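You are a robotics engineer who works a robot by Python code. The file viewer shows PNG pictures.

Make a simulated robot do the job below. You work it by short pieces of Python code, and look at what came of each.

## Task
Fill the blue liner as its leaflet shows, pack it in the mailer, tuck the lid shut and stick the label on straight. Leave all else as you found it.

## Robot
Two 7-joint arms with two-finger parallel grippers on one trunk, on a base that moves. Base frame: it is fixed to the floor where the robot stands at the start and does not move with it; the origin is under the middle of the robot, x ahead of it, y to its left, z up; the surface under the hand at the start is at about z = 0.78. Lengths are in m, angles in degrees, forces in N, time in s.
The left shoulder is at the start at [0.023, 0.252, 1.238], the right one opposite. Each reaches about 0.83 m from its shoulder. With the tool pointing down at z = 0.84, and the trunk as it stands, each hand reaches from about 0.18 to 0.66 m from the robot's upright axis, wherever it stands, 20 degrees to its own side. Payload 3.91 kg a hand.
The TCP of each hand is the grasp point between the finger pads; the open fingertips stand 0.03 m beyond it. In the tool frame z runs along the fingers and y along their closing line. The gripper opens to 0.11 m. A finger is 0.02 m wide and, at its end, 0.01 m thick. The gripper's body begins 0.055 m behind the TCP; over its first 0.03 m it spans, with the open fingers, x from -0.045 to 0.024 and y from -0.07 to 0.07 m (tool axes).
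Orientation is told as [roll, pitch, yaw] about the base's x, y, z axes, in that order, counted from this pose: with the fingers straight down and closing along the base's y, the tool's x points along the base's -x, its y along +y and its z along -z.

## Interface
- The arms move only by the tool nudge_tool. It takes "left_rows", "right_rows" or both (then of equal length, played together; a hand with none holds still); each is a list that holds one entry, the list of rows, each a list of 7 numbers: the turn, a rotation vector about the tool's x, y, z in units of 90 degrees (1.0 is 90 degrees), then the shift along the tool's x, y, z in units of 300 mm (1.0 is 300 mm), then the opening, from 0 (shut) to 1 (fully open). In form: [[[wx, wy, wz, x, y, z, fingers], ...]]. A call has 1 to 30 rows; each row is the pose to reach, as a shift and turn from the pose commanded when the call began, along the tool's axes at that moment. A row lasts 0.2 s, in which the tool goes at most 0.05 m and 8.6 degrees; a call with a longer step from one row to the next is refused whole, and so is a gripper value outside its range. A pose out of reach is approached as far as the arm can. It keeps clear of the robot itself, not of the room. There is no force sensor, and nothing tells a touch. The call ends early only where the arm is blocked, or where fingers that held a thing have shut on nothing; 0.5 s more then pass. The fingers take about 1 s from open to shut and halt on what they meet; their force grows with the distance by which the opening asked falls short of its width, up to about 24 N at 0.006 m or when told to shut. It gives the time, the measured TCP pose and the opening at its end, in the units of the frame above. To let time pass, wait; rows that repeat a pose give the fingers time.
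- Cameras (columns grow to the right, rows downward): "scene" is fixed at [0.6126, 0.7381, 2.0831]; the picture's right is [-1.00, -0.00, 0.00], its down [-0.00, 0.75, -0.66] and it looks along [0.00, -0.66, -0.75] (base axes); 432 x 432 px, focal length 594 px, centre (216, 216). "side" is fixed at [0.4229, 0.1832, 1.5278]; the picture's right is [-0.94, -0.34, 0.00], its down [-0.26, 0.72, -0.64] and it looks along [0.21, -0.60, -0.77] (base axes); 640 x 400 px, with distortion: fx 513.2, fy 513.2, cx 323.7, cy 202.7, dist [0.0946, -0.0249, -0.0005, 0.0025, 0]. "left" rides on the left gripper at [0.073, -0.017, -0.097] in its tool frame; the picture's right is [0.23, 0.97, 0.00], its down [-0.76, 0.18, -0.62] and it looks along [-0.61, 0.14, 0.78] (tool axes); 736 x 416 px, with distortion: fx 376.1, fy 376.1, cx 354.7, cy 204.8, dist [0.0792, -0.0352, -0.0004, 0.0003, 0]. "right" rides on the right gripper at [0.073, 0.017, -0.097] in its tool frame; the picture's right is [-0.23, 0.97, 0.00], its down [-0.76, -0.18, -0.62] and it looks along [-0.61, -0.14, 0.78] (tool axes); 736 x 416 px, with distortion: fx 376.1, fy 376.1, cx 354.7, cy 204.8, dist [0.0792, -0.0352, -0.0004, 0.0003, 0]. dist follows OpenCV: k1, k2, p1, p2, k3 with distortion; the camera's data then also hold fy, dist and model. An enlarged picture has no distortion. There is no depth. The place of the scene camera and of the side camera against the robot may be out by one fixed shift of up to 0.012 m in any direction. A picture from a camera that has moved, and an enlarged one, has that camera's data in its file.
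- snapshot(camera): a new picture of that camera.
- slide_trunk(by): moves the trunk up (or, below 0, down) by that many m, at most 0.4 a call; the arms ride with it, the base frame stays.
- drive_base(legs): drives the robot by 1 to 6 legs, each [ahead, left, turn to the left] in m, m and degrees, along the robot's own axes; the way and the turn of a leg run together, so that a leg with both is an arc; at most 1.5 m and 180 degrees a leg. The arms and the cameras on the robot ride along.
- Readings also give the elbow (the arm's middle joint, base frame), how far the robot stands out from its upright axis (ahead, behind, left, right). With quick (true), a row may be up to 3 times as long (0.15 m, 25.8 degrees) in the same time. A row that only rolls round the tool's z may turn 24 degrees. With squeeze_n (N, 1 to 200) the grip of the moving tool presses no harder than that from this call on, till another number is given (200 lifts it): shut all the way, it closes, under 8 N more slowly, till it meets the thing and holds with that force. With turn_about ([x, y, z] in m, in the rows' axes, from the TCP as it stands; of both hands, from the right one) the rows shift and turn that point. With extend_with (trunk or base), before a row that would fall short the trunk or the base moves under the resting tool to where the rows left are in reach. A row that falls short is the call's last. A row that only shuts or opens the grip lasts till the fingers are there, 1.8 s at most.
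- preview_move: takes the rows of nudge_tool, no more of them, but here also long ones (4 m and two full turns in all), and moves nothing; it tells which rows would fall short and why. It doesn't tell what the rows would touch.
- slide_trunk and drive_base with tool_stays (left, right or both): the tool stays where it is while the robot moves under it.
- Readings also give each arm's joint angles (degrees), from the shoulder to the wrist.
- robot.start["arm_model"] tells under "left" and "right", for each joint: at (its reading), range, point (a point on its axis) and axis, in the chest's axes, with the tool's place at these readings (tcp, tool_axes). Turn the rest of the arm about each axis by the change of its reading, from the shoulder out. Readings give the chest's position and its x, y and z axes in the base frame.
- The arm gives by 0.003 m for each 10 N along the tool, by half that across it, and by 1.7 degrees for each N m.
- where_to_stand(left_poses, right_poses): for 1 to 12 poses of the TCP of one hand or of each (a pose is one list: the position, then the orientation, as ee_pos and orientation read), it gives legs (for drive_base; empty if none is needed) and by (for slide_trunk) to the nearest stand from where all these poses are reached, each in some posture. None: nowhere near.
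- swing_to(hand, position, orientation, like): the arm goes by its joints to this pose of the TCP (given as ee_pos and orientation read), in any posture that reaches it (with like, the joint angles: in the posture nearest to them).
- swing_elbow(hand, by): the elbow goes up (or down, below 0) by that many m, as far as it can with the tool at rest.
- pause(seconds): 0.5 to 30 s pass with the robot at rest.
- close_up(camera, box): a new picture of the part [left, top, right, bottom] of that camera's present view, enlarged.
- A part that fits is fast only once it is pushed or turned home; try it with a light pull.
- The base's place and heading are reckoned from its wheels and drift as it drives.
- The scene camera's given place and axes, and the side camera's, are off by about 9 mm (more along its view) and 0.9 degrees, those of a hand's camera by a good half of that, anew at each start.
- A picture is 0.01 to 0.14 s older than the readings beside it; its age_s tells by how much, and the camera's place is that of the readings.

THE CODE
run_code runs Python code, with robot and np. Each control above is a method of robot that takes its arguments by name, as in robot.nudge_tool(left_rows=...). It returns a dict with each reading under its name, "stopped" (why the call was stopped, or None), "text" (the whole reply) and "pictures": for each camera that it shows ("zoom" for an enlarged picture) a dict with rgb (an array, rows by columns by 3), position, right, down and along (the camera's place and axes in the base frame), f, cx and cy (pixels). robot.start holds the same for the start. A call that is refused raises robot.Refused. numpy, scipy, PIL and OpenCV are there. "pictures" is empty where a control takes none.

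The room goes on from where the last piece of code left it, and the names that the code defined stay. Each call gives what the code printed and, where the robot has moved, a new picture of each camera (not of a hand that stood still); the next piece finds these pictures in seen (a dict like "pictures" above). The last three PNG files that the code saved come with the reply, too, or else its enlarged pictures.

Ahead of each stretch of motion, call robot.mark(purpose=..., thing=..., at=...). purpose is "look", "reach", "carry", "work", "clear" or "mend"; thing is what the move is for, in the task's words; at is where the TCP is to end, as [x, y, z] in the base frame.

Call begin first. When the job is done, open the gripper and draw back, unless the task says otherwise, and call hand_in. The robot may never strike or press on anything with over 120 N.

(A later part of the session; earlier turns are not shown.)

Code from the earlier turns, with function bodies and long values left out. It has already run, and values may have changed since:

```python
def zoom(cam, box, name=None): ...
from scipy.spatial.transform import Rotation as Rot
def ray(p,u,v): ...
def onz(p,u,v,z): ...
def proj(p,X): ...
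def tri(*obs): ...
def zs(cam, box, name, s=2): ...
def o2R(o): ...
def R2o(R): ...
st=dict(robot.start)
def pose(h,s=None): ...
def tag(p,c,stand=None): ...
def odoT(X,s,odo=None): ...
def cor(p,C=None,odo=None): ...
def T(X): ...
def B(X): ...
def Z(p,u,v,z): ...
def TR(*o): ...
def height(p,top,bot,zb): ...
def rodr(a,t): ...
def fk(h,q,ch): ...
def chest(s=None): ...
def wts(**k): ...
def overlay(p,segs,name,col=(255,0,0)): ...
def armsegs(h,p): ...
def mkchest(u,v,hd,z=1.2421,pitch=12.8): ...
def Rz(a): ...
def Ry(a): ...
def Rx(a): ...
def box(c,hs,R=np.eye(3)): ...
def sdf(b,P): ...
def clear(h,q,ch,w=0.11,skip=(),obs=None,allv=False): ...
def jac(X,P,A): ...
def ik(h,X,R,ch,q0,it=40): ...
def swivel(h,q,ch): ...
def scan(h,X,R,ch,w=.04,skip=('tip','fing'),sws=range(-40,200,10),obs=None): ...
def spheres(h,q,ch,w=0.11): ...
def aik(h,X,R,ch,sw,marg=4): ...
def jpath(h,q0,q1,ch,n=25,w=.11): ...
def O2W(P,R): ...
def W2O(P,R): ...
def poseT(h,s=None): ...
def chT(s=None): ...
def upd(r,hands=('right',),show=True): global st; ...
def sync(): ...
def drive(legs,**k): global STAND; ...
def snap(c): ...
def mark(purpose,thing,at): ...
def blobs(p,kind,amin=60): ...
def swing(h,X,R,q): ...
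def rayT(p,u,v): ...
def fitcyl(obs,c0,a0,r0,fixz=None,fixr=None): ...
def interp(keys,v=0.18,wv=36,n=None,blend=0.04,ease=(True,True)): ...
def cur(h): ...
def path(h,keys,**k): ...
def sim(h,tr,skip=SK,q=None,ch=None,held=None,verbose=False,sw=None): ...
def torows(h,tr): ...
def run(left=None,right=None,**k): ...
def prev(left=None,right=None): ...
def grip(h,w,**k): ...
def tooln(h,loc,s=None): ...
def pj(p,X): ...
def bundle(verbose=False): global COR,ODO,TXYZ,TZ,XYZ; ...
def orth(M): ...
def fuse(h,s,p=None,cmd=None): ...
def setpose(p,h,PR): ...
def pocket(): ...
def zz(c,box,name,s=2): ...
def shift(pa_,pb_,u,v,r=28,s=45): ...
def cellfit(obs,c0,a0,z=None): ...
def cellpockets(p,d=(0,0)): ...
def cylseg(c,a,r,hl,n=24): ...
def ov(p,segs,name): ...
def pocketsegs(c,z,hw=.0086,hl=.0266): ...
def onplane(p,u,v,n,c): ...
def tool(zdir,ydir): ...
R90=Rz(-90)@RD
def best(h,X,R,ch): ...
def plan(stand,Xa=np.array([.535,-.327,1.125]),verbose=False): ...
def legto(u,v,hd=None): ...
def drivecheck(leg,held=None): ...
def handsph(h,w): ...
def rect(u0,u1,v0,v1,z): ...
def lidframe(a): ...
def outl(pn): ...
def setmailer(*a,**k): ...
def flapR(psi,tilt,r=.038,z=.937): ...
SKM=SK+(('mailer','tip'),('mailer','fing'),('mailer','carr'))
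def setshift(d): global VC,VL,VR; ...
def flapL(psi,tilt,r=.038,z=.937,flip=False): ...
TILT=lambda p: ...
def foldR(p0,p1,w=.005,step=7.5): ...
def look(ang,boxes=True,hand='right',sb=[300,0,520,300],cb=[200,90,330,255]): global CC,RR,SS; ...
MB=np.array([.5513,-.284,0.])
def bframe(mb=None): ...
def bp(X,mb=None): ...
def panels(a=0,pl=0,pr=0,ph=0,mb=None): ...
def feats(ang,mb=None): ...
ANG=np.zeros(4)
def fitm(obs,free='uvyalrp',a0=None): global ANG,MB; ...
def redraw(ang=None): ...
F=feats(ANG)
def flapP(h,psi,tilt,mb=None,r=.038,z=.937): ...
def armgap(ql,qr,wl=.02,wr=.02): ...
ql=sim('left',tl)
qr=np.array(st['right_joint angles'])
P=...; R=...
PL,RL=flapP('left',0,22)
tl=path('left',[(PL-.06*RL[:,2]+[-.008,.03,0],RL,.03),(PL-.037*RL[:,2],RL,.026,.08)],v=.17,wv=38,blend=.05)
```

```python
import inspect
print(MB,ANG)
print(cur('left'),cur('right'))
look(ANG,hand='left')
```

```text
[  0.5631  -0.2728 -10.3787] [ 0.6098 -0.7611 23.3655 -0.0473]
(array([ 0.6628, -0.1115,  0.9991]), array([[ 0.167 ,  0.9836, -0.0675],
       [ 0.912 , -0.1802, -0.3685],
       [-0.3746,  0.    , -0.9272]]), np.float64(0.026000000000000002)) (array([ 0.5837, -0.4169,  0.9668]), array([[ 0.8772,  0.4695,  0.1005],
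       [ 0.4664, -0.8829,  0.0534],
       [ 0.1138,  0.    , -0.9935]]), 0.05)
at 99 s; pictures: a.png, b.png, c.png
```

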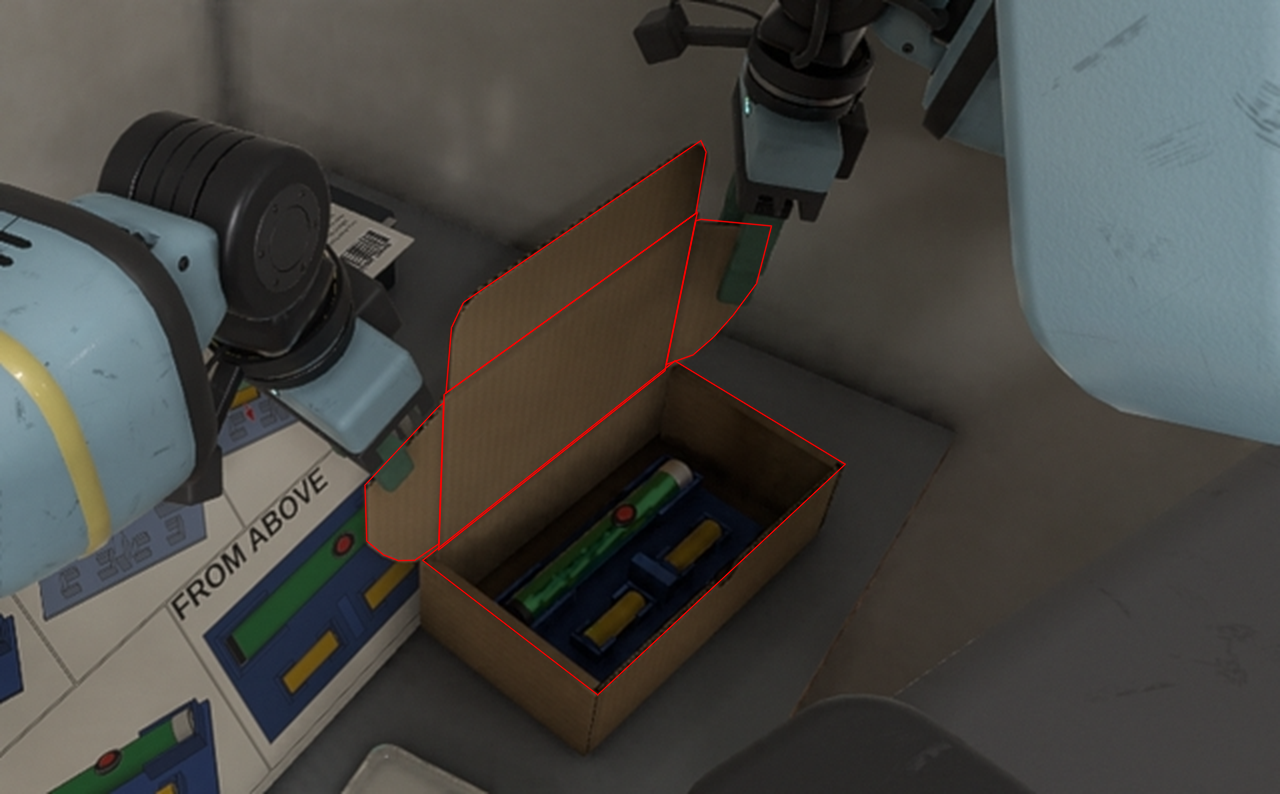

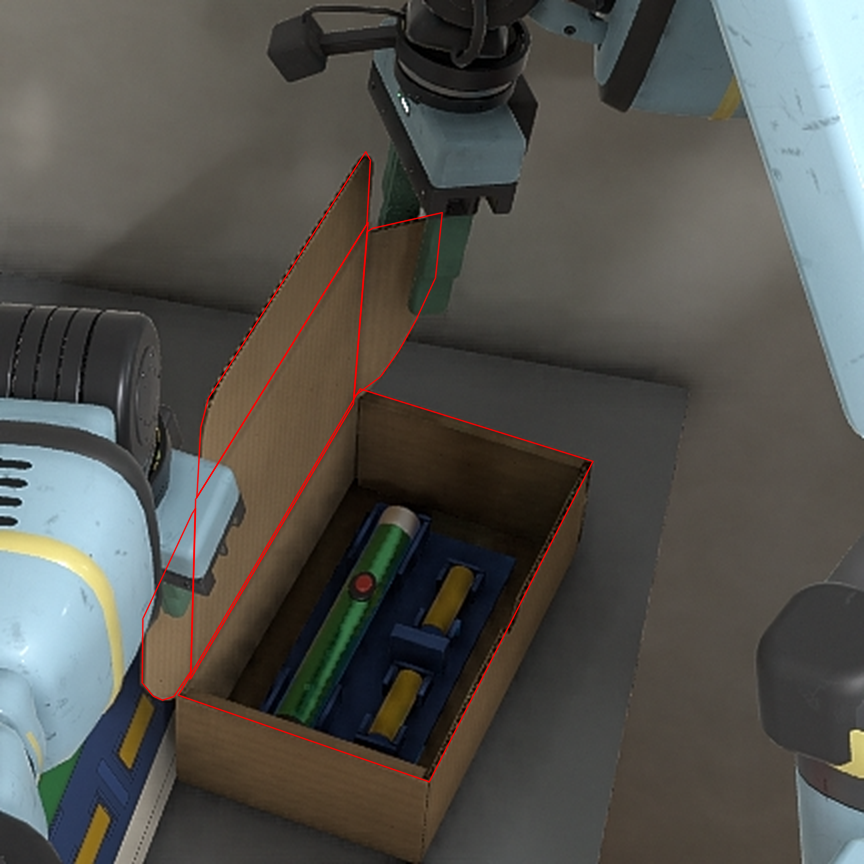

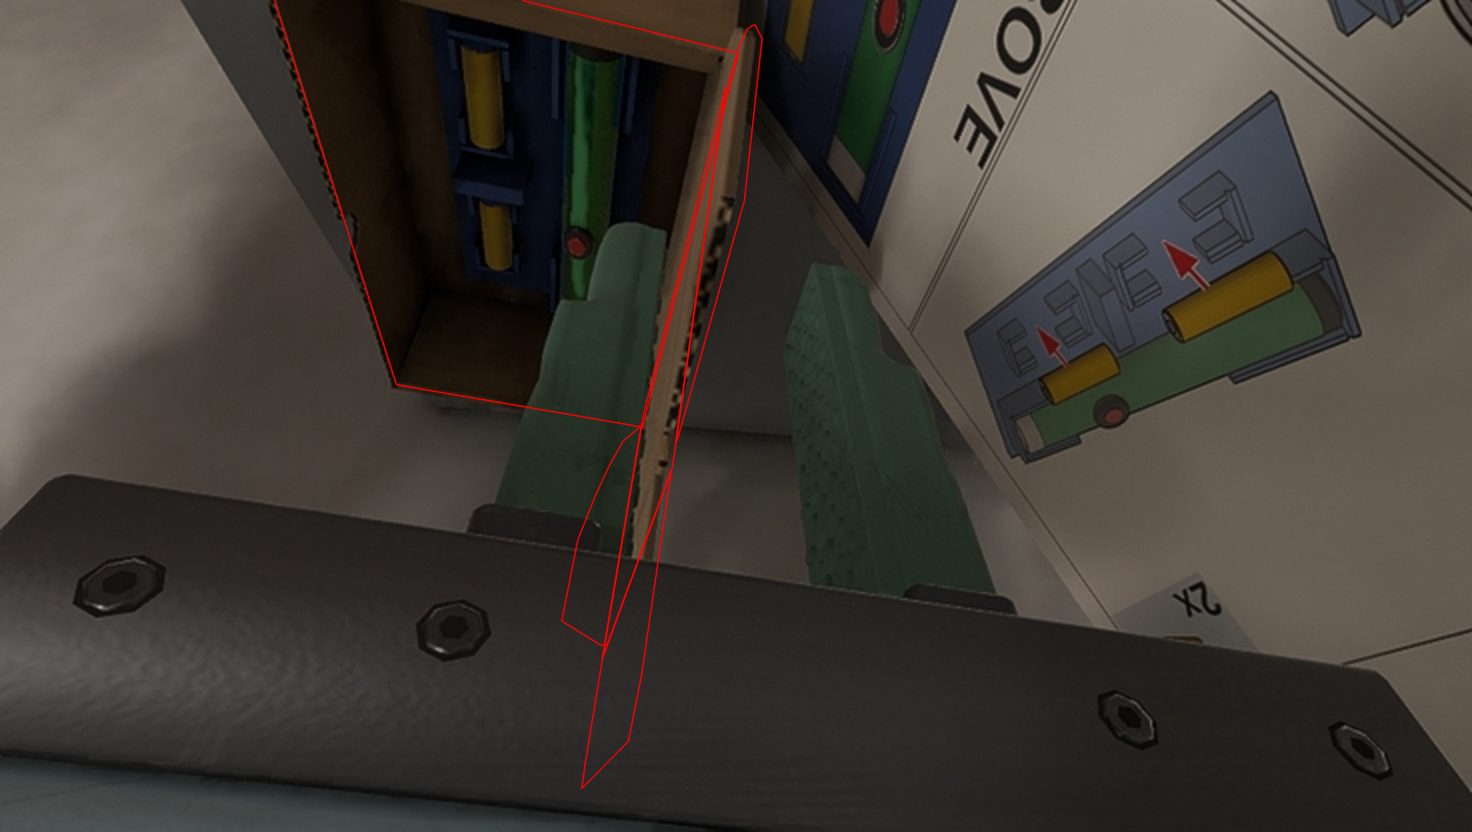

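```python
MB0=MB.copy();MB1=MB0+np.array([-.015,0,0])
PL,RL=flapP('left',0,22)
trA=path('left',[(PL,RL,.02)],v=.08)
def lin(a,b,s): return np.array(a,float)*(1-s)+np.array(b,float)*s
kl=[(PL,RL,.005)];kr=[cur('right')]
for s in np.linspace(0,1,9)[1:]:
    mb=lin(MB0,MB1,s)
    kl.append((*flapP('left',52*s,22,mb),.005))
P1,R1=flapP('right',52,8,MB1)
from scipy.spatial.transform import Slerp
sl=Slerp([0,1],Rot.from_matrix([kr[0][1],R1]))
for s in np.linspace(0,1,9)[1:]:
    kr.append((lin(kr[0][0],P1,s),sl(s).as_matrix(),.05*(1-s)+.005*s))
for s in np.linspace(0,1,7)[1:]:
    psi=52+38*s
    kl.append((*flapP('left',psi,22,MB1),.005));kr.append((*flapP('right',psi,8+12*s,MB1),.005))
for psi in (97,104,111):
    kl.append((*flapP('left',psi,22,MB1),.005));kr.append((*flapP('right',psi,20,MB1),.005))
print(SKM)
ql=sim('left',trA,skip=SKM);qr=np.array(st['right_joint angles'],float)
for a,b in zip(kl,kr):
    ql,el=ik('left',a[0],a[1],chT(),ql);qr,er=ik('right',b[0],b[1],chT(),qr)
    print(np.round(ql),round(el,4),clear('left',ql,chT(),a[2],SKM),'|',np.round(qr),round(er,4),clear('right',qr,chT(),b[2],SKM),round(swivel('right',qr,chT())),armgap(ql,qr))
```

```text
(('table', 'tip'), ('table', 'fing'), ('mailer', 'tip'), ('mailer', 'fing'), ('mailer', 'carr'))
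left rows 5 min (0.007, 'fL', 'fing') at 4 sw [97, 97, 97, 97, 97] 97 q [ 90.  16. -87.  81.  83. -66. -15.] err 0
[ 90.  16. -87.  81.  83. -66. -15.] 0 (-0.0, 'fL', 'fing') | [  69.   41.  -49.   81. -115.   96.  -21.] 0 (0.007, 'fR', 'fing') 119 (np.float64(0.235), 'body', 'body')
[ 90.  17. -88.  85.  80. -65.  -5.] 0 (-0.007, 'fL', 'fing') | [  68.   42.  -48.   82. -115.   96.  -21.] 0 (0.002, 'fR', 'fing') 119 (np.float64(0.233), 'body', 'body')
[ 90.  17. -89.  88.  76. -65.   6.] 0 (-0.003, 'fL', 'tip') | [  68.   42.  -48.   83. -115.   96.  -21.] 0 (-0.003, 'fR', 'fing') 118 (np.float64(0.231), 'body', 'body')
[ 90.  17. -90.  91.  72. -65.  16.] 0 (0.003, 'fL', 'tip') | [  67.   43.  -48.   84. -115.   95.  -20.] 0 (-0.006, 'fR', 'fing') 118 (np.float64(0.228), 'body', 'body')
[ 90.  16. -90.  93.  68. -67.  26.] 0 (0.009, 'fL', 'tip') | [  67.   44.  -48.   85. -115.   95.  -20.] 0 (-0.006, 'fR', 'tip') 118 (np.float64(0.223), 'body', 'body')
[ 90.  15. -91.  94.  65. -68.  36.] 0 (0.015, 'fL', 'tip') | [  67.   44.  -47.   86. -114.   95.  -20.] 0 (-0.001, 'fR', 'tip') 118 (np.float64(0.215), 'body', 'body')
[ 90.  14. -91.  95.  62. -71.  45.] 0 (0.02, 'fL', 'tip') | [  66.   45.  -47.   87. -114.   95.  -19.] 0 (0.004, 'fR', 'fing') 118 (np.float64(0.207), 'body', 'body')
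[ 90.  13. -91.  96.  59. -74.  53.] 0 (0.026, 'fL', 'tip') | [  66.   45.  -47.   88. -114.   95.  -19.] 0 (0.008, 'fR', 'fing') 117 (np.float64(0.199), 'body', 'body')
[ 89.  11. -91.  96.  57. -77.  61.] 0 (0.031, 'fL', 'tip') | [  65.   46.  -47.   89. -114.   95.  -19.] 0 (0.013, 'fR', 'fing') 117 (np.float64(0.191), 'body', 'body')
[ 89.   9. -91.  95.  56. -79.  68.] 0 (0.034, 'fL', 'tip') | [  63.   47.  -45.   91. -114.   93.  -11.] 0 (0.018, 'fR', 'fing') 117 (np.float64(0.178), 'body', 'body')
[ 89.   7. -91.  94.  55. -82.  75.] 0 (0.036, 'fL', 'tip') | [  61.   48.  -44.   95. -115.   91.   -4.] 0 (0.022, 'fR', 'tip') 117 (np.float64(0.164), 'body', 'body')
[ 88.   5. -90.  92.  54. -85.  81.] 0 (0.038, 'fL', 'tip') | [  59.   49.  -43.   98. -117.   90.    4.] 0 (0.022, 'wallR', 'elb') 117 (np.float64(0.151), 'body', 'body')
[ 88.   2. -90.  90.  53. -88.  87.] 0 (0.04, 'fL', 'tip') | [  57.   49.  -42.  101. -120.   88.   12.] 0 (0.022, 'wallR', 'elb') 118 (np.float64(0.137), 'body', 'body')
[ 88.   0. -90.  87.  53. -90.  92.] 0 (0.042, 'fL', 'tip') | [  56.   49.  -41.  103. -123.   88.   20.] 0 (0.023, 'wallR', 'elb') 118 (np.float64(0.124), 'body', 'body')
[ 87.  -2. -89.  84.  53. -93.  97.] 0 (0.043, 'fL', 'tip') | [  54.   49.  -41.  106. -127.   87.   28.] 0 (0.024, 'wallR', 'elb') 118 (np.float64(0.111), 'body', 'body')
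[ 87.  -5. -88.  81.  52. -95. 102.] 0 (0.041, 'lid', 'tip') | [  54.   47.  -41.  107. -130.   90.   36.] 0 (0.029, 'wallR', 'elb') 119 (np.float64(0.089), 'body', 'body')
[ 87.  -8. -88.  76.  52. -97. 107.] 0 (0.04, 'lid', 'tip') | [  55.   45.  -42.  107. -133.   93.   44.] 0 (0.034, 'wallR', 'elb') 121 (np.float64(0.063), 'wrist', 'wrist')
[ 86. -10. -87.  72.  52. -99. 112.] 0 (0.037, 'tuck', 'body') | [  55.   43.  -42.  107. -136.   96.   51.] 0 (0.036, 'tuck', 'body') 122 (np.float64(0.037), 'wrist', 'wrist')
at 99 s; pictures: none, as the robot has not moved
```

```python
mark('reach','lid',PL)
trA=path('left',[(PL-.008*RL[:,2],RL,.018),(PL,RL,.005)],v=.08)
run(left=trA)
n=12
def samp(keys,n):
    # equal-time sampling of evenly spaced keys with smooth start/stop
    P=np.array([k[0] for k in keys]);W=np.array([k[2] for k in keys],float);S=Slerp(np.arange(len(keys)),Rot.from_matrix([k[1] for k in keys]))
    t=np.linspace(0,1,n+1)[1:];s=(0.5*t+0.5*(3*t**2-2*t**3))*(len(keys)-1);s=np.clip(s,0,len(keys)-1)
    return [(np.array([np.interp(x,np.arange(len(keys)),P[:,j]) for j in range(3)]),S(x).as_matrix(),float(np.interp(x,np.arange(len(keys)),W))) for x in s]
mark('work','lid',kl[8][0])
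run(left=samp(kl[:9],12),right=samp(kr[:9],12))
MB=MB1.copy();ANG=np.array([0,45,45,0.]);setmailer(*ANG)
print(st['left_opening'] if 'left_opening' in st else [k for k in st])
look(ANG,hand='left')
```

```text
left t 99.9 [ 0.6614 -0.1266  0.964 ] [   0.   -22.  -100.6] w 0.0067 q [89.3, 16.2, -87.0, 81.1, 82.8, -65.9, -15.4] sw 98 (0.0, 'fL', 'fing')
  err mm [ 1.1 -1.4 -0.8] deg [-0.   -0.   -0.21]
STOPPED stopped in row 12 (right hand): the held thing left the tool; the commanded pose is now the measured one t: 102.9
left_ee_pos: [0.5449, -0.2877, 0.9639]
left_orientation: [0.0, -22.3, -64.5]
left_grip_width: 0.0075
left_joint angles: [88.3, 10.8, -89.9, 95.6, 56.5, -77.3, 60.1]
left_elbow: [0.6552, 0.0509, 1.1529]
right_ee_pos: [0.4255, -0.5408, 0.9655]
right_orientation: [0.0, 8.0, -167.9]
right_grip_width: 0.0028
right_joint angles: [65.0, 45.9, -46.9, 89.0, -113.7, 94.6, -18.6]
right_elbow: [0.1016, -0.4855, 1.1031]
left joints allow a turn about the tool's z of: [250.0, -150.0]
right joints allow a turn about the tool's z of: [200.0, -150.0]
trunk travel left (down, up): [-0.491, 0.023]
robot x, y, heading: [0.2069, 0.0349, -37.3]
stands out: [0.598, 0.28, 0.337, 0.556]
chest position: [0.209, 0.0323, 1.2428]
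chest axes: [[0.7757, -0.591, -0.2214], [0.606, 0.7954, 0.0], [0.1761, -0.1342, 0.9752]]
stopped in row 12 (right hand): the held thing left the tool; the commanded pose is now the measured one
left t 102.9 [ 0.6038 -0.1376  0.9639] [  0.  -22.3 -48.8] w 0.0075 q [88.3, 10.8, -89.9, 95.6, 56.5, -77.3, 60.1] sw 98 (0.03, 'fL', 'tip')
right t 102.9 [ 0.5574 -0.4136  0.9655] [   0.     8.  -152.2] w 0.0028 q [65.0, 45.9, -46.9, 89.0, -113.7, 94.6, -18.6] sw 117 (0.016, 'fR', 'fing')
  err mm [ 0.1 -0.9 -0.9] deg [-0.22 -0.2  -0.41]
  err mm [-0.7  2.8 -1.2] deg [0.   0.   0.19]
['stopped', 'text', 't', 'left_ee_pos', 'left_orientation', 'left_grip_width', 'left_joint angles', 'left_elbow', 'right_ee_pos', 'right_orientation', 'right_grip_width', 'right_joint angles', 'right_elbow', 'trunk travel left (down, up)', 'robot x, y, heading', 'stands out', 'chest position', 'chest axes', 'pictures', 'arm_model', "left joints allow a turn about the tool's z of", "right joints allow a turn about the tool's z of", 'stopped in leg 1', 'stopped in row 12 (right hand)']
at 103 s; pictures: scene, right, left, side, a.png, b.png, c.png
```

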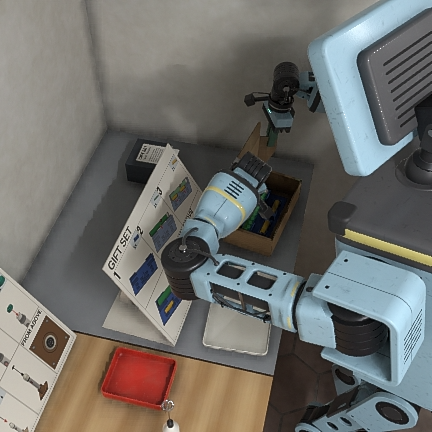

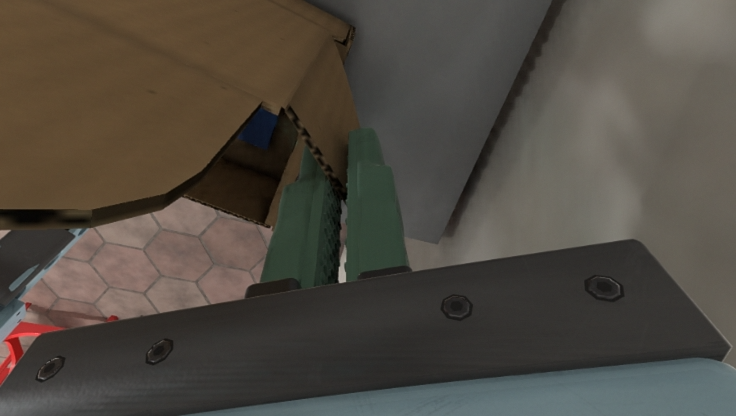

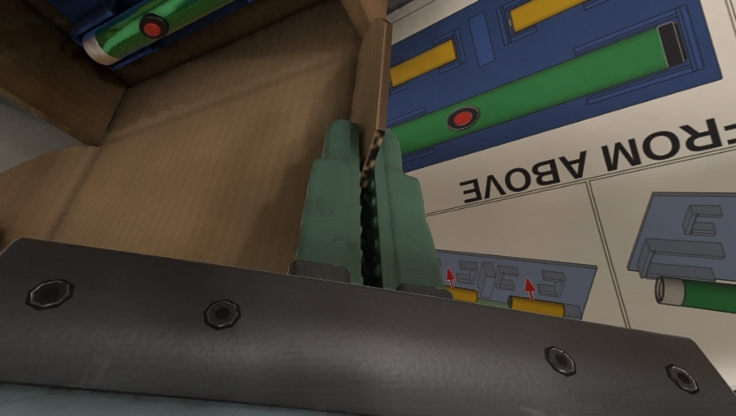

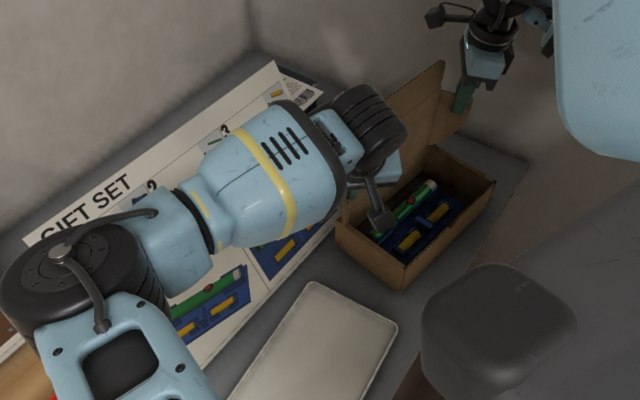

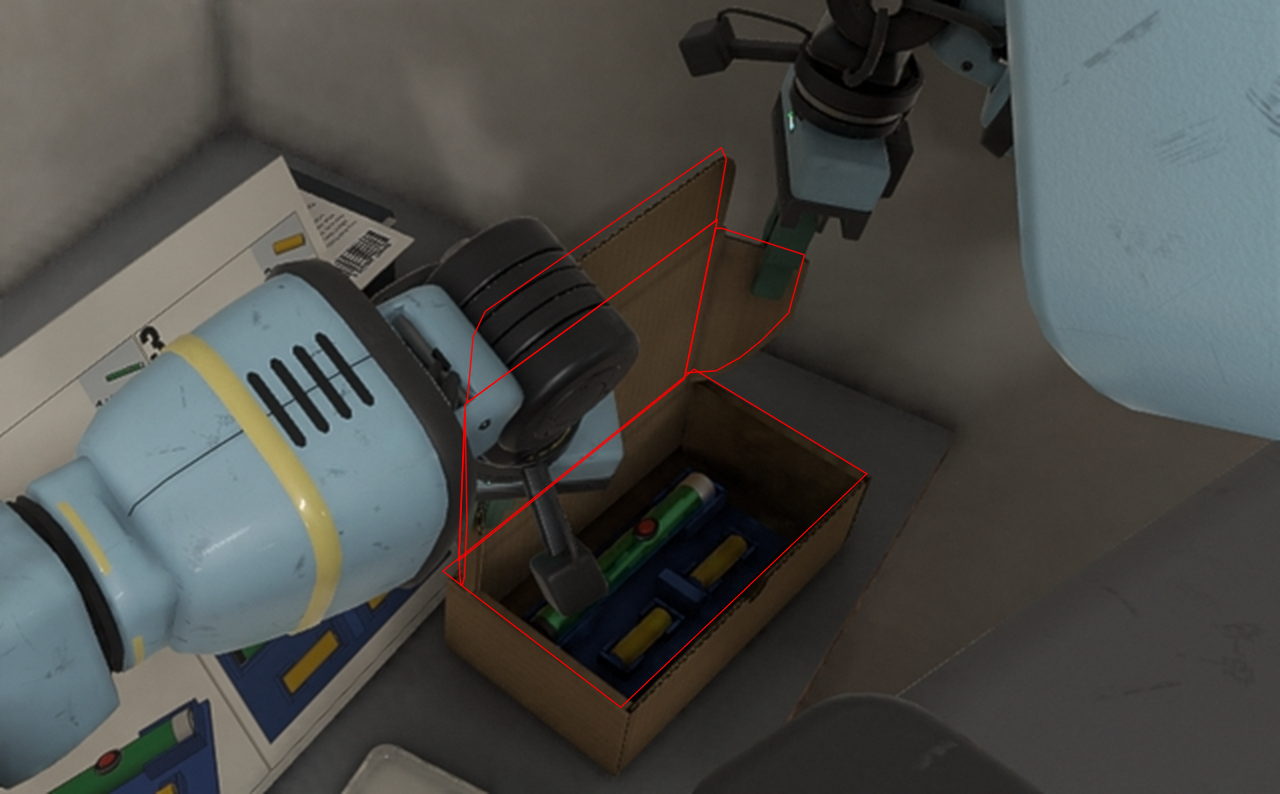

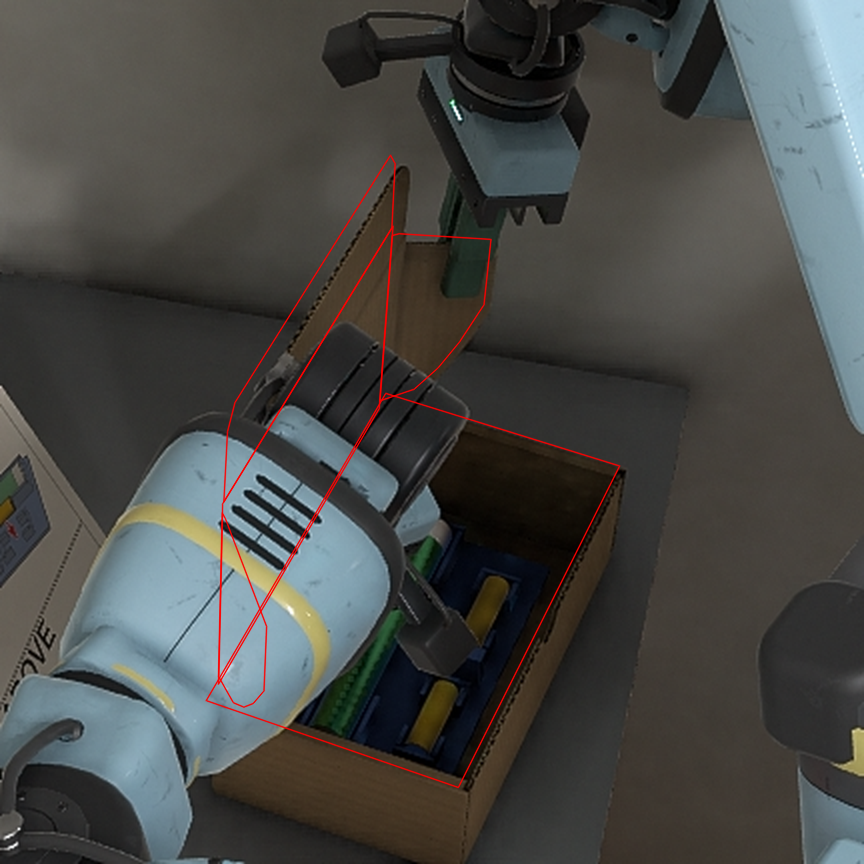

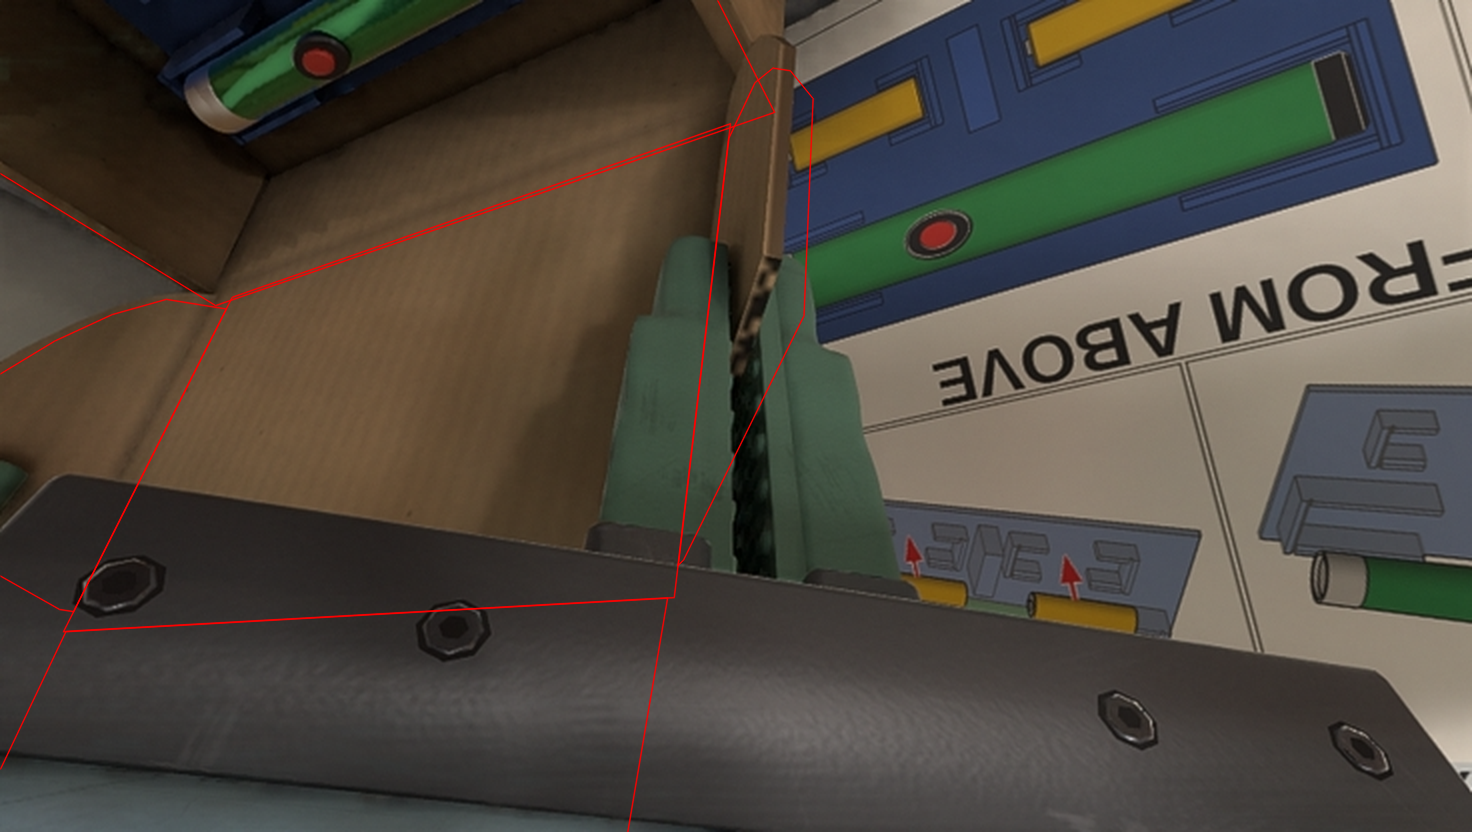

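```python
LL_=RR
RR=zz('right',[0,0,736,416],'c.png')
SS=zz('side',[320,40,520,300],'a.png');CC=zz('scene',[200,110,320,260],'b.png')
```

```text
at 103 s; pictures: c.png, a.png, b.png
```

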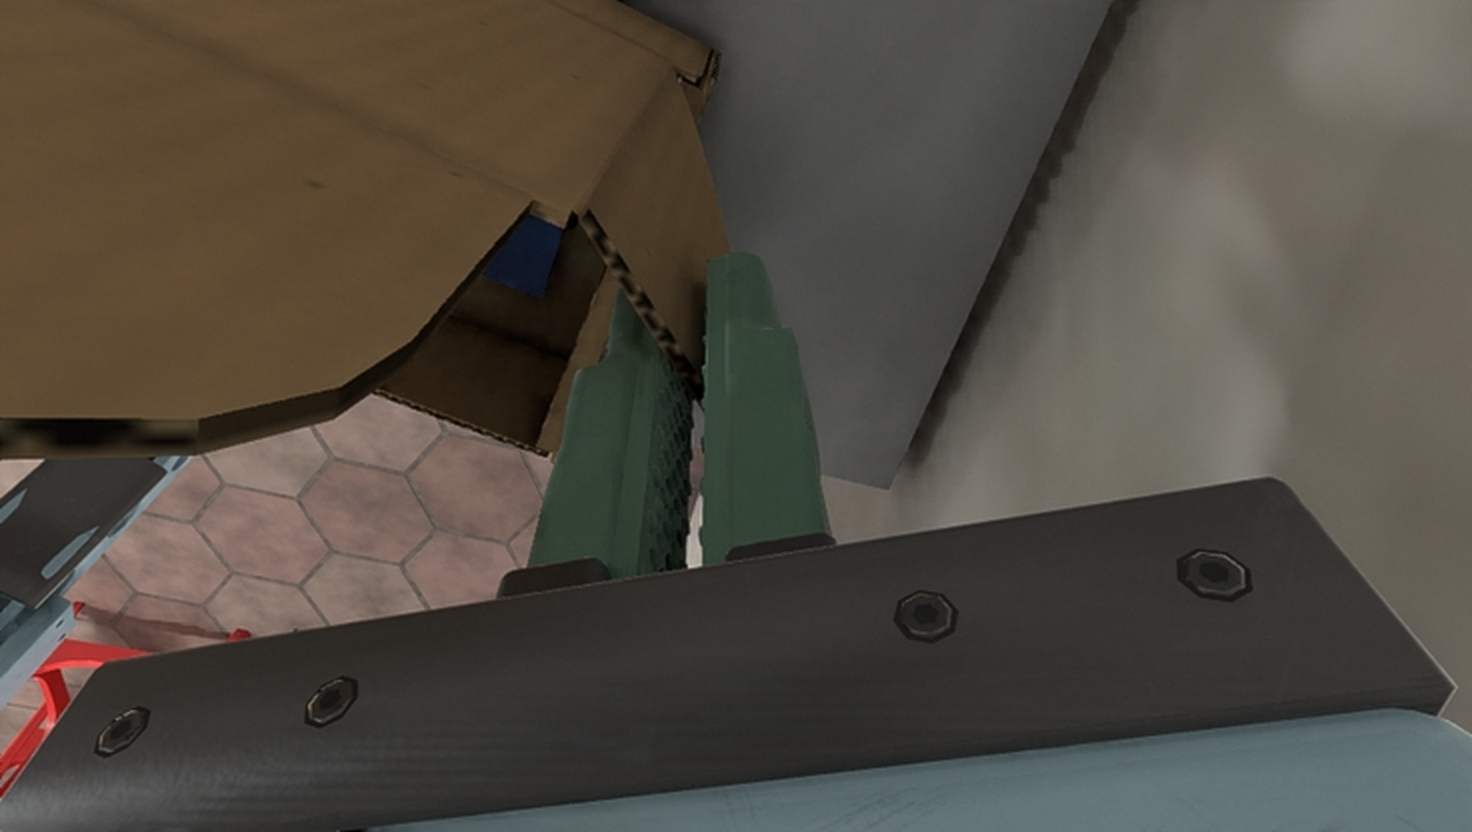

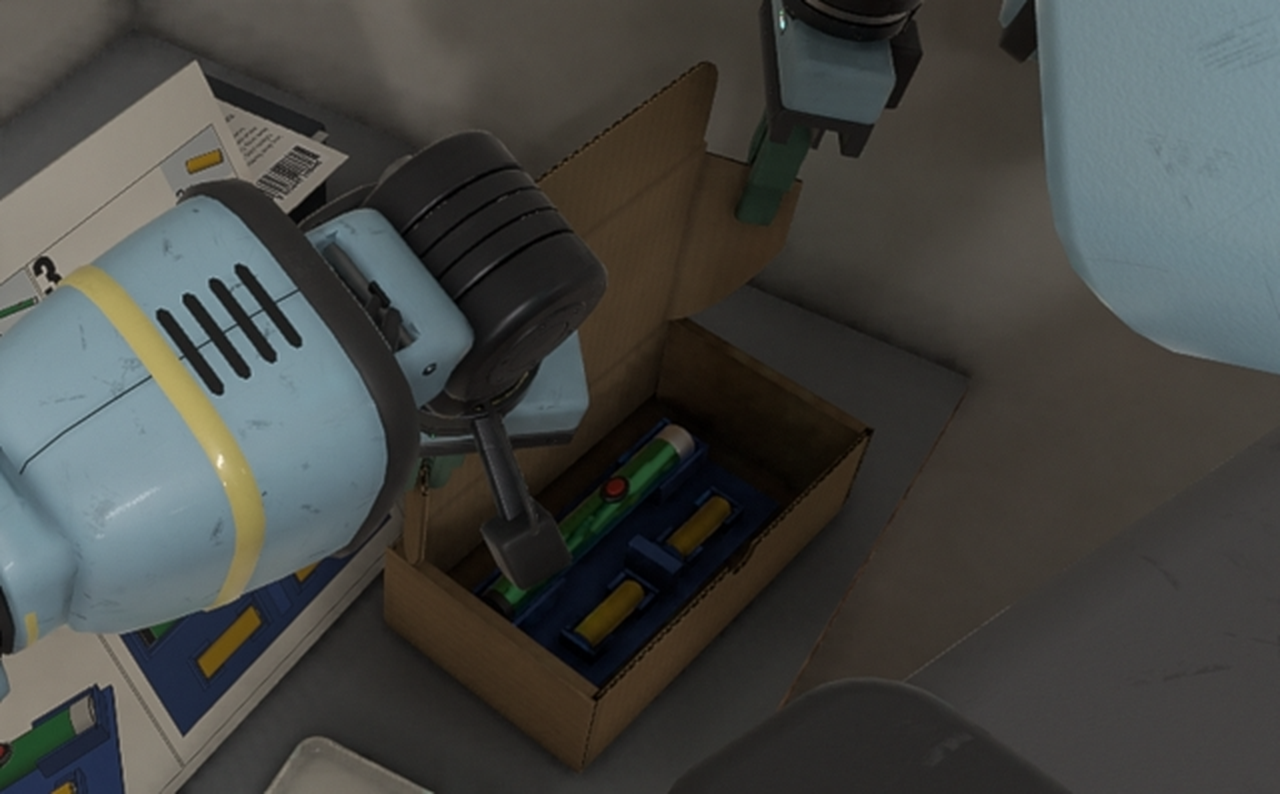

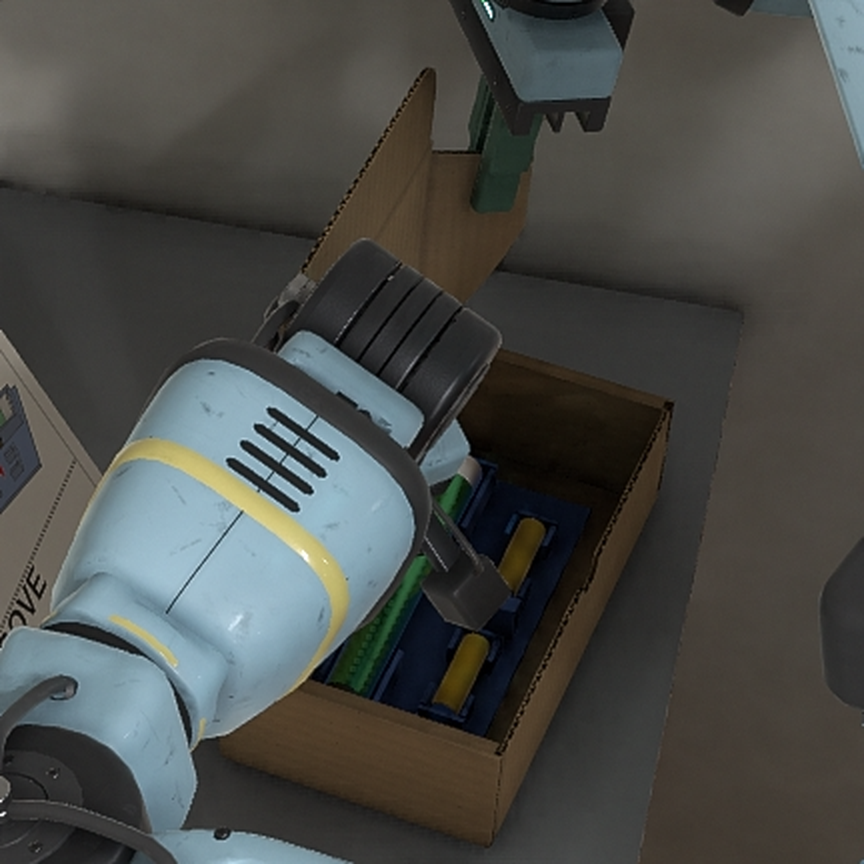

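```python
fitm([('FLt',SS,596,699),('FRt',SS,872,431),('FLb',SS,581,771),('BLb',SS,384,622),('BLt',SS,387,546),('tR',SS,702,62),('fRt',SS,802,181),
('FLt',CC,499,753),('FRt',CC,672,402),('FLb',CC,489,846),('tR',CC,428,70),('BRt',RR,720,52),('FRt',RR,555,458),('fLt',LL_,772,260)],free='uvyalr')
ov(LL_,outl(*ANG) if False else [], 'd.png') if False else None
redraw(ANG)
for h,ps,tl in(('left',52,22),('right',52,8)):
    P,R,w=cur(h);tip=P+.03*R[:,2]
    O,Rf,_=panels(*ANG)['fL' if h=='left' else 'fR']
    print(h,'tip in flap frame',np.round(Rf.T@(tip-O),4),'tcp',np.round(Rf.T@(P-O),4))
```

```text
MB [ 0.5439 -0.2694 -9.5983] a,pl,pr,ph [ 1.3 48.7 44.9  0. ] [2.7 1.  2.2 0.8 1.4 3.6 0.8 2.3 0.8 0.7 2.9 5.4 2.  0.1]
left tip in flap frame [0.0005 0.0286 0.0881] tcp [0.0005 0.0395 0.1161]
right tip in flap frame [-0.0018 -0.0355  0.0879] tcp [-0.0019 -0.0392  0.1177]
at 103 s; pictures: a.png, b.png, c.png
```

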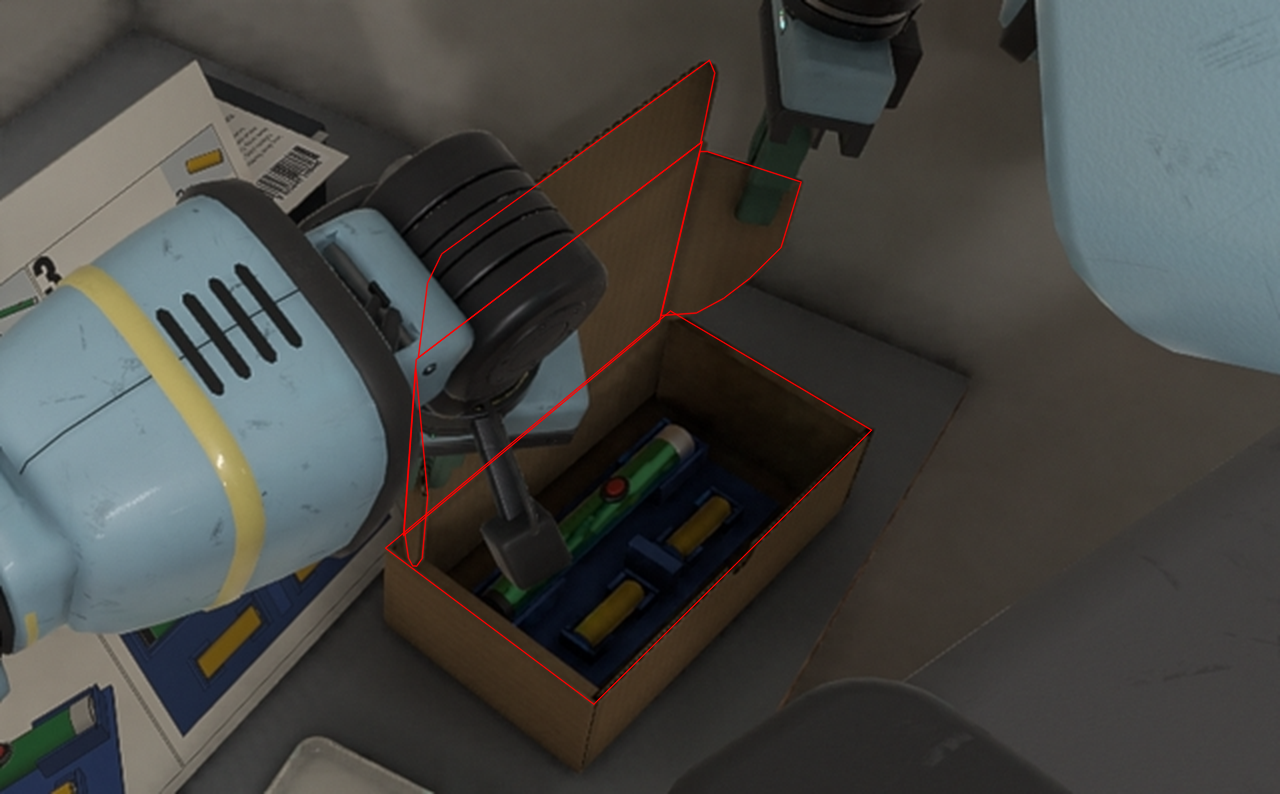

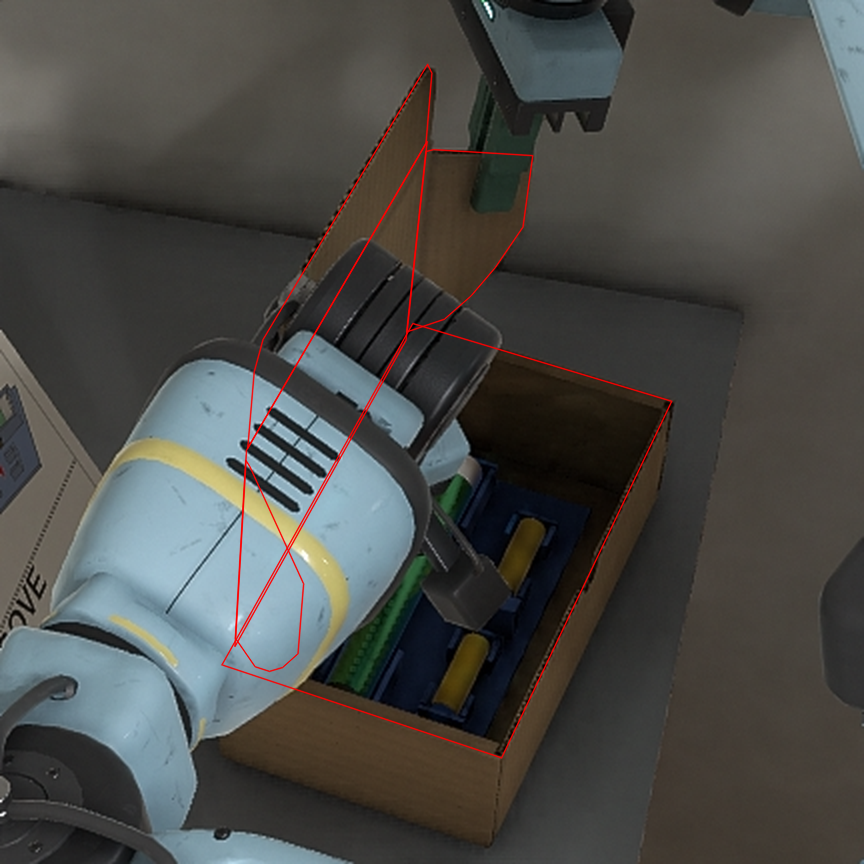

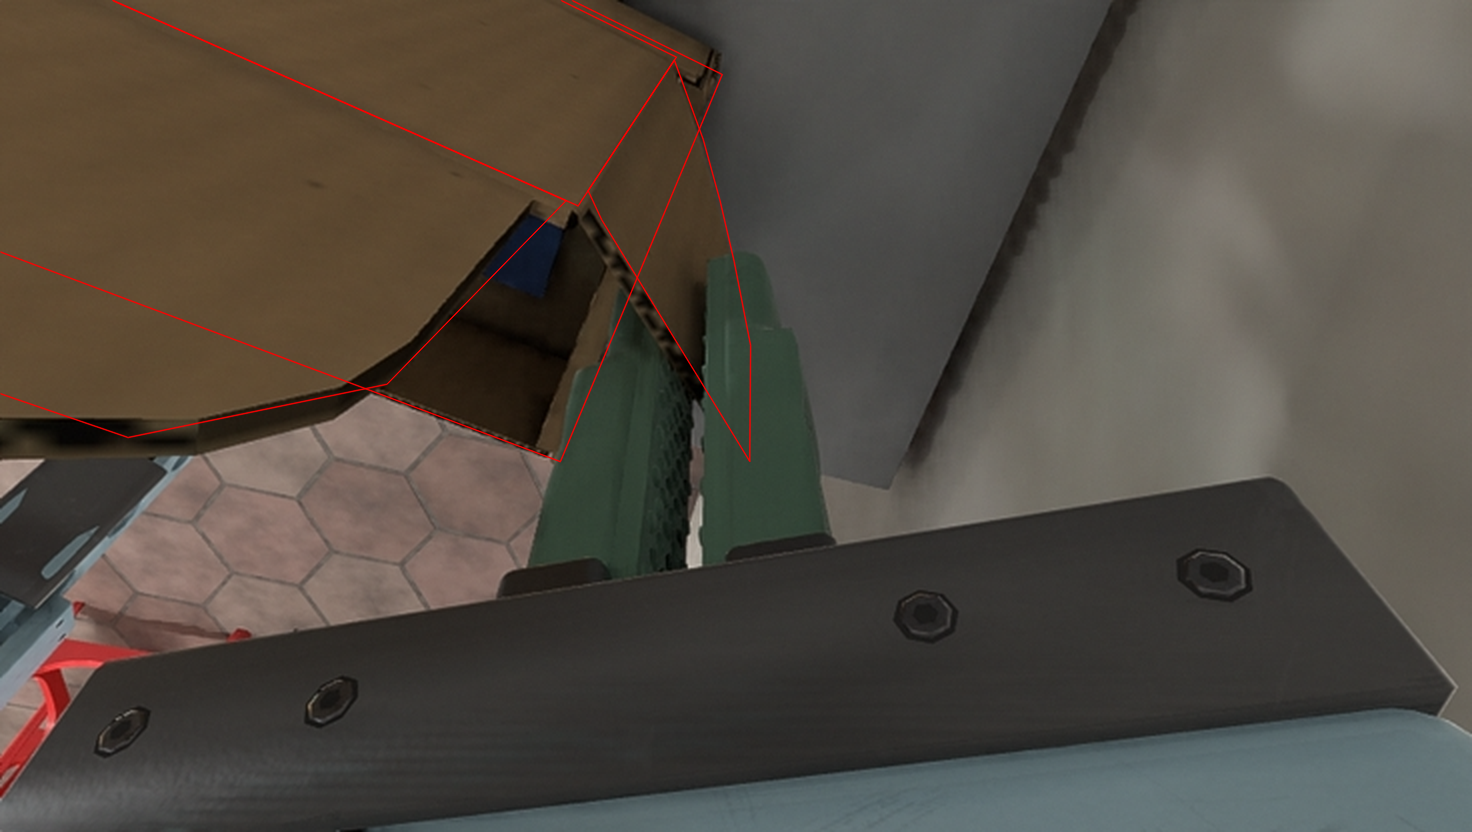

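```python
MB2=np.array([MB[0]-.0025,MB[1],-10.0])
kl=[cur('left')];kr=[cur('right')]
dl=kl[0][0]-flapP('left',52,22,MB2,r=.030)[0];dr=kr[0][0]-flapP('right',52,8,MB2,r=.036)[0];print(dl,dr)
for s in np.linspace(0,1,7)[1:]:
    psi=52+40*s
    P,R=flapP('left',psi,22+2*s,MB2,r=.030+.002*s);kl.append((P+dl*(1-s),R,.005))
    P,R=flapP('right',psi,8+13*s,MB2,r=.036-.002*s);kr.append((P+dr*(1-s),R,.005))
ql=np.array(st['left_joint angles'],float);qr=np.array(st['right_joint angles'],float)
ex=[((*flapP('left',p,24,MB2,r=.032),.005),(*flapP('right',p,21,MB2,r=.034),.005)) for p in(100,108,112,115,118)]
for a,b in list(zip(kl,kr))+ex:
    ql,el=ik('left',a[0],a[1],chT(),ql);qr,er=ik('right',b[0],b[1],chT(),qr)
    sk=SKM+('fL','fR')
    print(np.round(ql),round(el,4),clear('left',ql,chT(),a[2],sk),'|',np.round(qr),round(er,4),clear('right',qr,chT(),b[2],sk),round(swivel('right',qr,chT())),armgap(ql,qr))
```

```text
[ 0.0023  0.0014 -0.0009] [ 0.0032 -0.0016 -0.0012]
[ 88.  11. -90.  96.  56. -77.  60.] 0 (0.02, 'lid', 'tip') | [  65.   46.  -47.   89. -114.   95.  -19.] 0 (0.022, 'tuck', 'body') 117 (np.float64(0.188), 'body', 'body')
[ 88.   9. -90.  95.  54. -80.  68.] 0 (0.02, 'lid', 'tip') | [  63.   47.  -45.   92. -114.   93.  -11.] 0 (0.023, 'wallR', 'elb') 117 (np.float64(0.174), 'body', 'body')
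[ 87.   7. -90.  94.  53. -84.  76.] 0 (0.021, 'lid', 'tip') | [  61.   48.  -44.   95. -116.   91.   -3.] 0 (0.022, 'wallR', 'elb') 117 (np.float64(0.161), 'body', 'body')
[ 87.   5. -89.  93.  51. -87.  82.] 0 (0.021, 'lid', 'tip') | [  58.   49.  -43.   99. -118.   89.    5.] 0 (0.022, 'wallR', 'elb') 117 (np.float64(0.147), 'body', 'body')
[ 87.   2. -89.  91.  50. -90.  88.] 0 (0.022, 'lid', 'tip') | [  56.   49.  -42.  102. -120.   88.   14.] 0 (0.022, 'wallR', 'elb') 117 (np.float64(0.134), 'body', 'body')
[ 86.  -0. -89.  88.  50. -93.  94.] 0 (0.022, 'lid', 'tip') | [  55.   49.  -41.  105. -124.   87.   22.] 0 (0.023, 'wallR', 'elb') 118 (np.float64(0.12), 'body', 'body')
[ 86.  -3. -88.  85.  49. -95. 100.] 0 (0.022, 'lid', 'tip') | [  53.   49.  -41.  108. -128.   87.   31.] 0 (0.025, 'wallR', 'elb') 118 (np.float64(0.105), 'body', 'body')
[ 85.  -6. -88.  81.  49. -98. 105.] 0 (0.021, 'lid', 'tip') | [  53.   47.  -41.  109. -132.   90.   40.] 0 (0.024, 'lid', 'tip') 119 (np.float64(0.078), 'wrist', 'wrist')
[  85.   -9.  -87.   75.   49. -101.  111.] 0 (0.019, 'lid', 'tip') | [  54.   45.  -42.  109. -135.   94.   48.] 0 (0.022, 'lid', 'tip') 121 (np.float64(0.047), 'wrist', 'wrist')
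[  85.  -10.  -86.   73.   49. -102.  113.] 0 (0.018, 'lid', 'tip') | [  54.   44.  -42.  109. -137.   96.   52.] 0 (0.019, 'tuck', 'body') 122 (np.float64(0.032), 'wrist', 'wrist')
[  85.  -12.  -86.   71.   49. -102.  115.] 0 (0.017, 'lid', 'tip') | [  54.   43.  -42.  108. -138.   97.   55.] 0 (0.015, 'tuck', 'body') 123 (np.float64(0.022), 'wrist', 'wrist')
[  84.  -13.  -85.   68.   49. -103.  117.] 0 (0.014, 'tuck', 'body') | [  54.   42.  -42.  108. -139.   98.   58.] 0 (0.012, 'tuck', 'body') 123 (np.float64(0.011), 'wrist', 'wrist')
at 103 s; pictures: none, as the robot has not moved
```

```python
for p,w in((98.3,.0),(104.6,0.),(111,0.)):
    kl.append((*flapP('left',p,24,MB2,r=.032),w));kr.append((*flapP('right',p,21,MB2,r=.034),w))
tl,tr_=samp(kl,14),samp(kr,14)
tl=[(a,b,.005 if w>.0025 else 0.) for a,b,w in tl];tr_=[(a,b,.005 if w>.0025 else 0.) for a,b,w in tr_]
prev(left=tl,right=tr_)
mark('work','lid',kl[-1][0])
r=run(left=tl,right=tr_)
ANG=np.array([1.3,108,108,0.]);setmailer(*ANG)
LL_=zz('left',[0,0,736,416],'d.png')
look(ANG,hand='right',sb=[320,40,520,300],cb=[200,110,320,260])
```

```text
every row is in reach
STOPPED stopped in row 2 (left hand): the held thing left the tool; the commanded pose is now the measured one t: 103.7
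left_ee_pos: [0.5413, -0.2896, 0.9635]
left_orientation: [0.0, -22.1, -59.2]
left_grip_width: 0.0052
left_joint angles: [87.8, 9.4, -89.7, 95.2, 55.0, -79.8, 66.0]
left_elbow: [0.648, 0.0453, 1.1523]
right_ee_pos: [0.4236, -0.538, 0.9676]
right_orientation: [0.1, 9.3, -172.1]
right_grip_width: 0.0051
right_joint angles: [63.7, 46.7, -46.0, 91.0, -114.0, 93.5, -13.6]
right_elbow: [0.0974, -0.4851, 1.1006]
left joints allow a turn about the tool's z of: [250.0, -150.0]
right joints allow a turn about the tool's z of: [200.0, -160.0]
trunk travel left (down, up): [-0.491, 0.023]
robot x, y, heading: [0.2069, 0.0349, -37.3]
stands out: [0.596, 0.28, 0.329, 0.56]
chest position: [0.2091, 0.0322, 1.2428]
chest axes: [[0.7757, -0.5909, -0.2216], [0.606, 0.7954, 0.0], [0.1762, -0.1343, 0.9751]]
stopped in row 2 (left hand): the held thing left the tool; the commanded pose is now the measured one
left t 103.7 [ 0.6009 -0.1405  0.9635] [  0.  -22.1 -43.5] w 0.0052 q [87.8, 9.4, -89.7, 95.2, 55.0, -79.8, 66.0] sw 99 (-0.003, 'fL', 'fing')
right t 103.7 [ 0.5548 -0.4114  0.9676] [   0.1    9.3 -156.4] w 0.0051 q [63.7, 46.7, -46.0, 91.0, -114.0, 93.5, -13.6] sw 117 (-0.005, 'fR', 'fing')
  err mm [15.2 37.6 -0.9] deg [  0.55   1.89 -54.48]
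  err mm [  3.5 -41.3   2.6] deg [ 0.68 12.13 54.39]
at 104 s; pictures: scene, right, left, side, a.png, b.png, c.png
```

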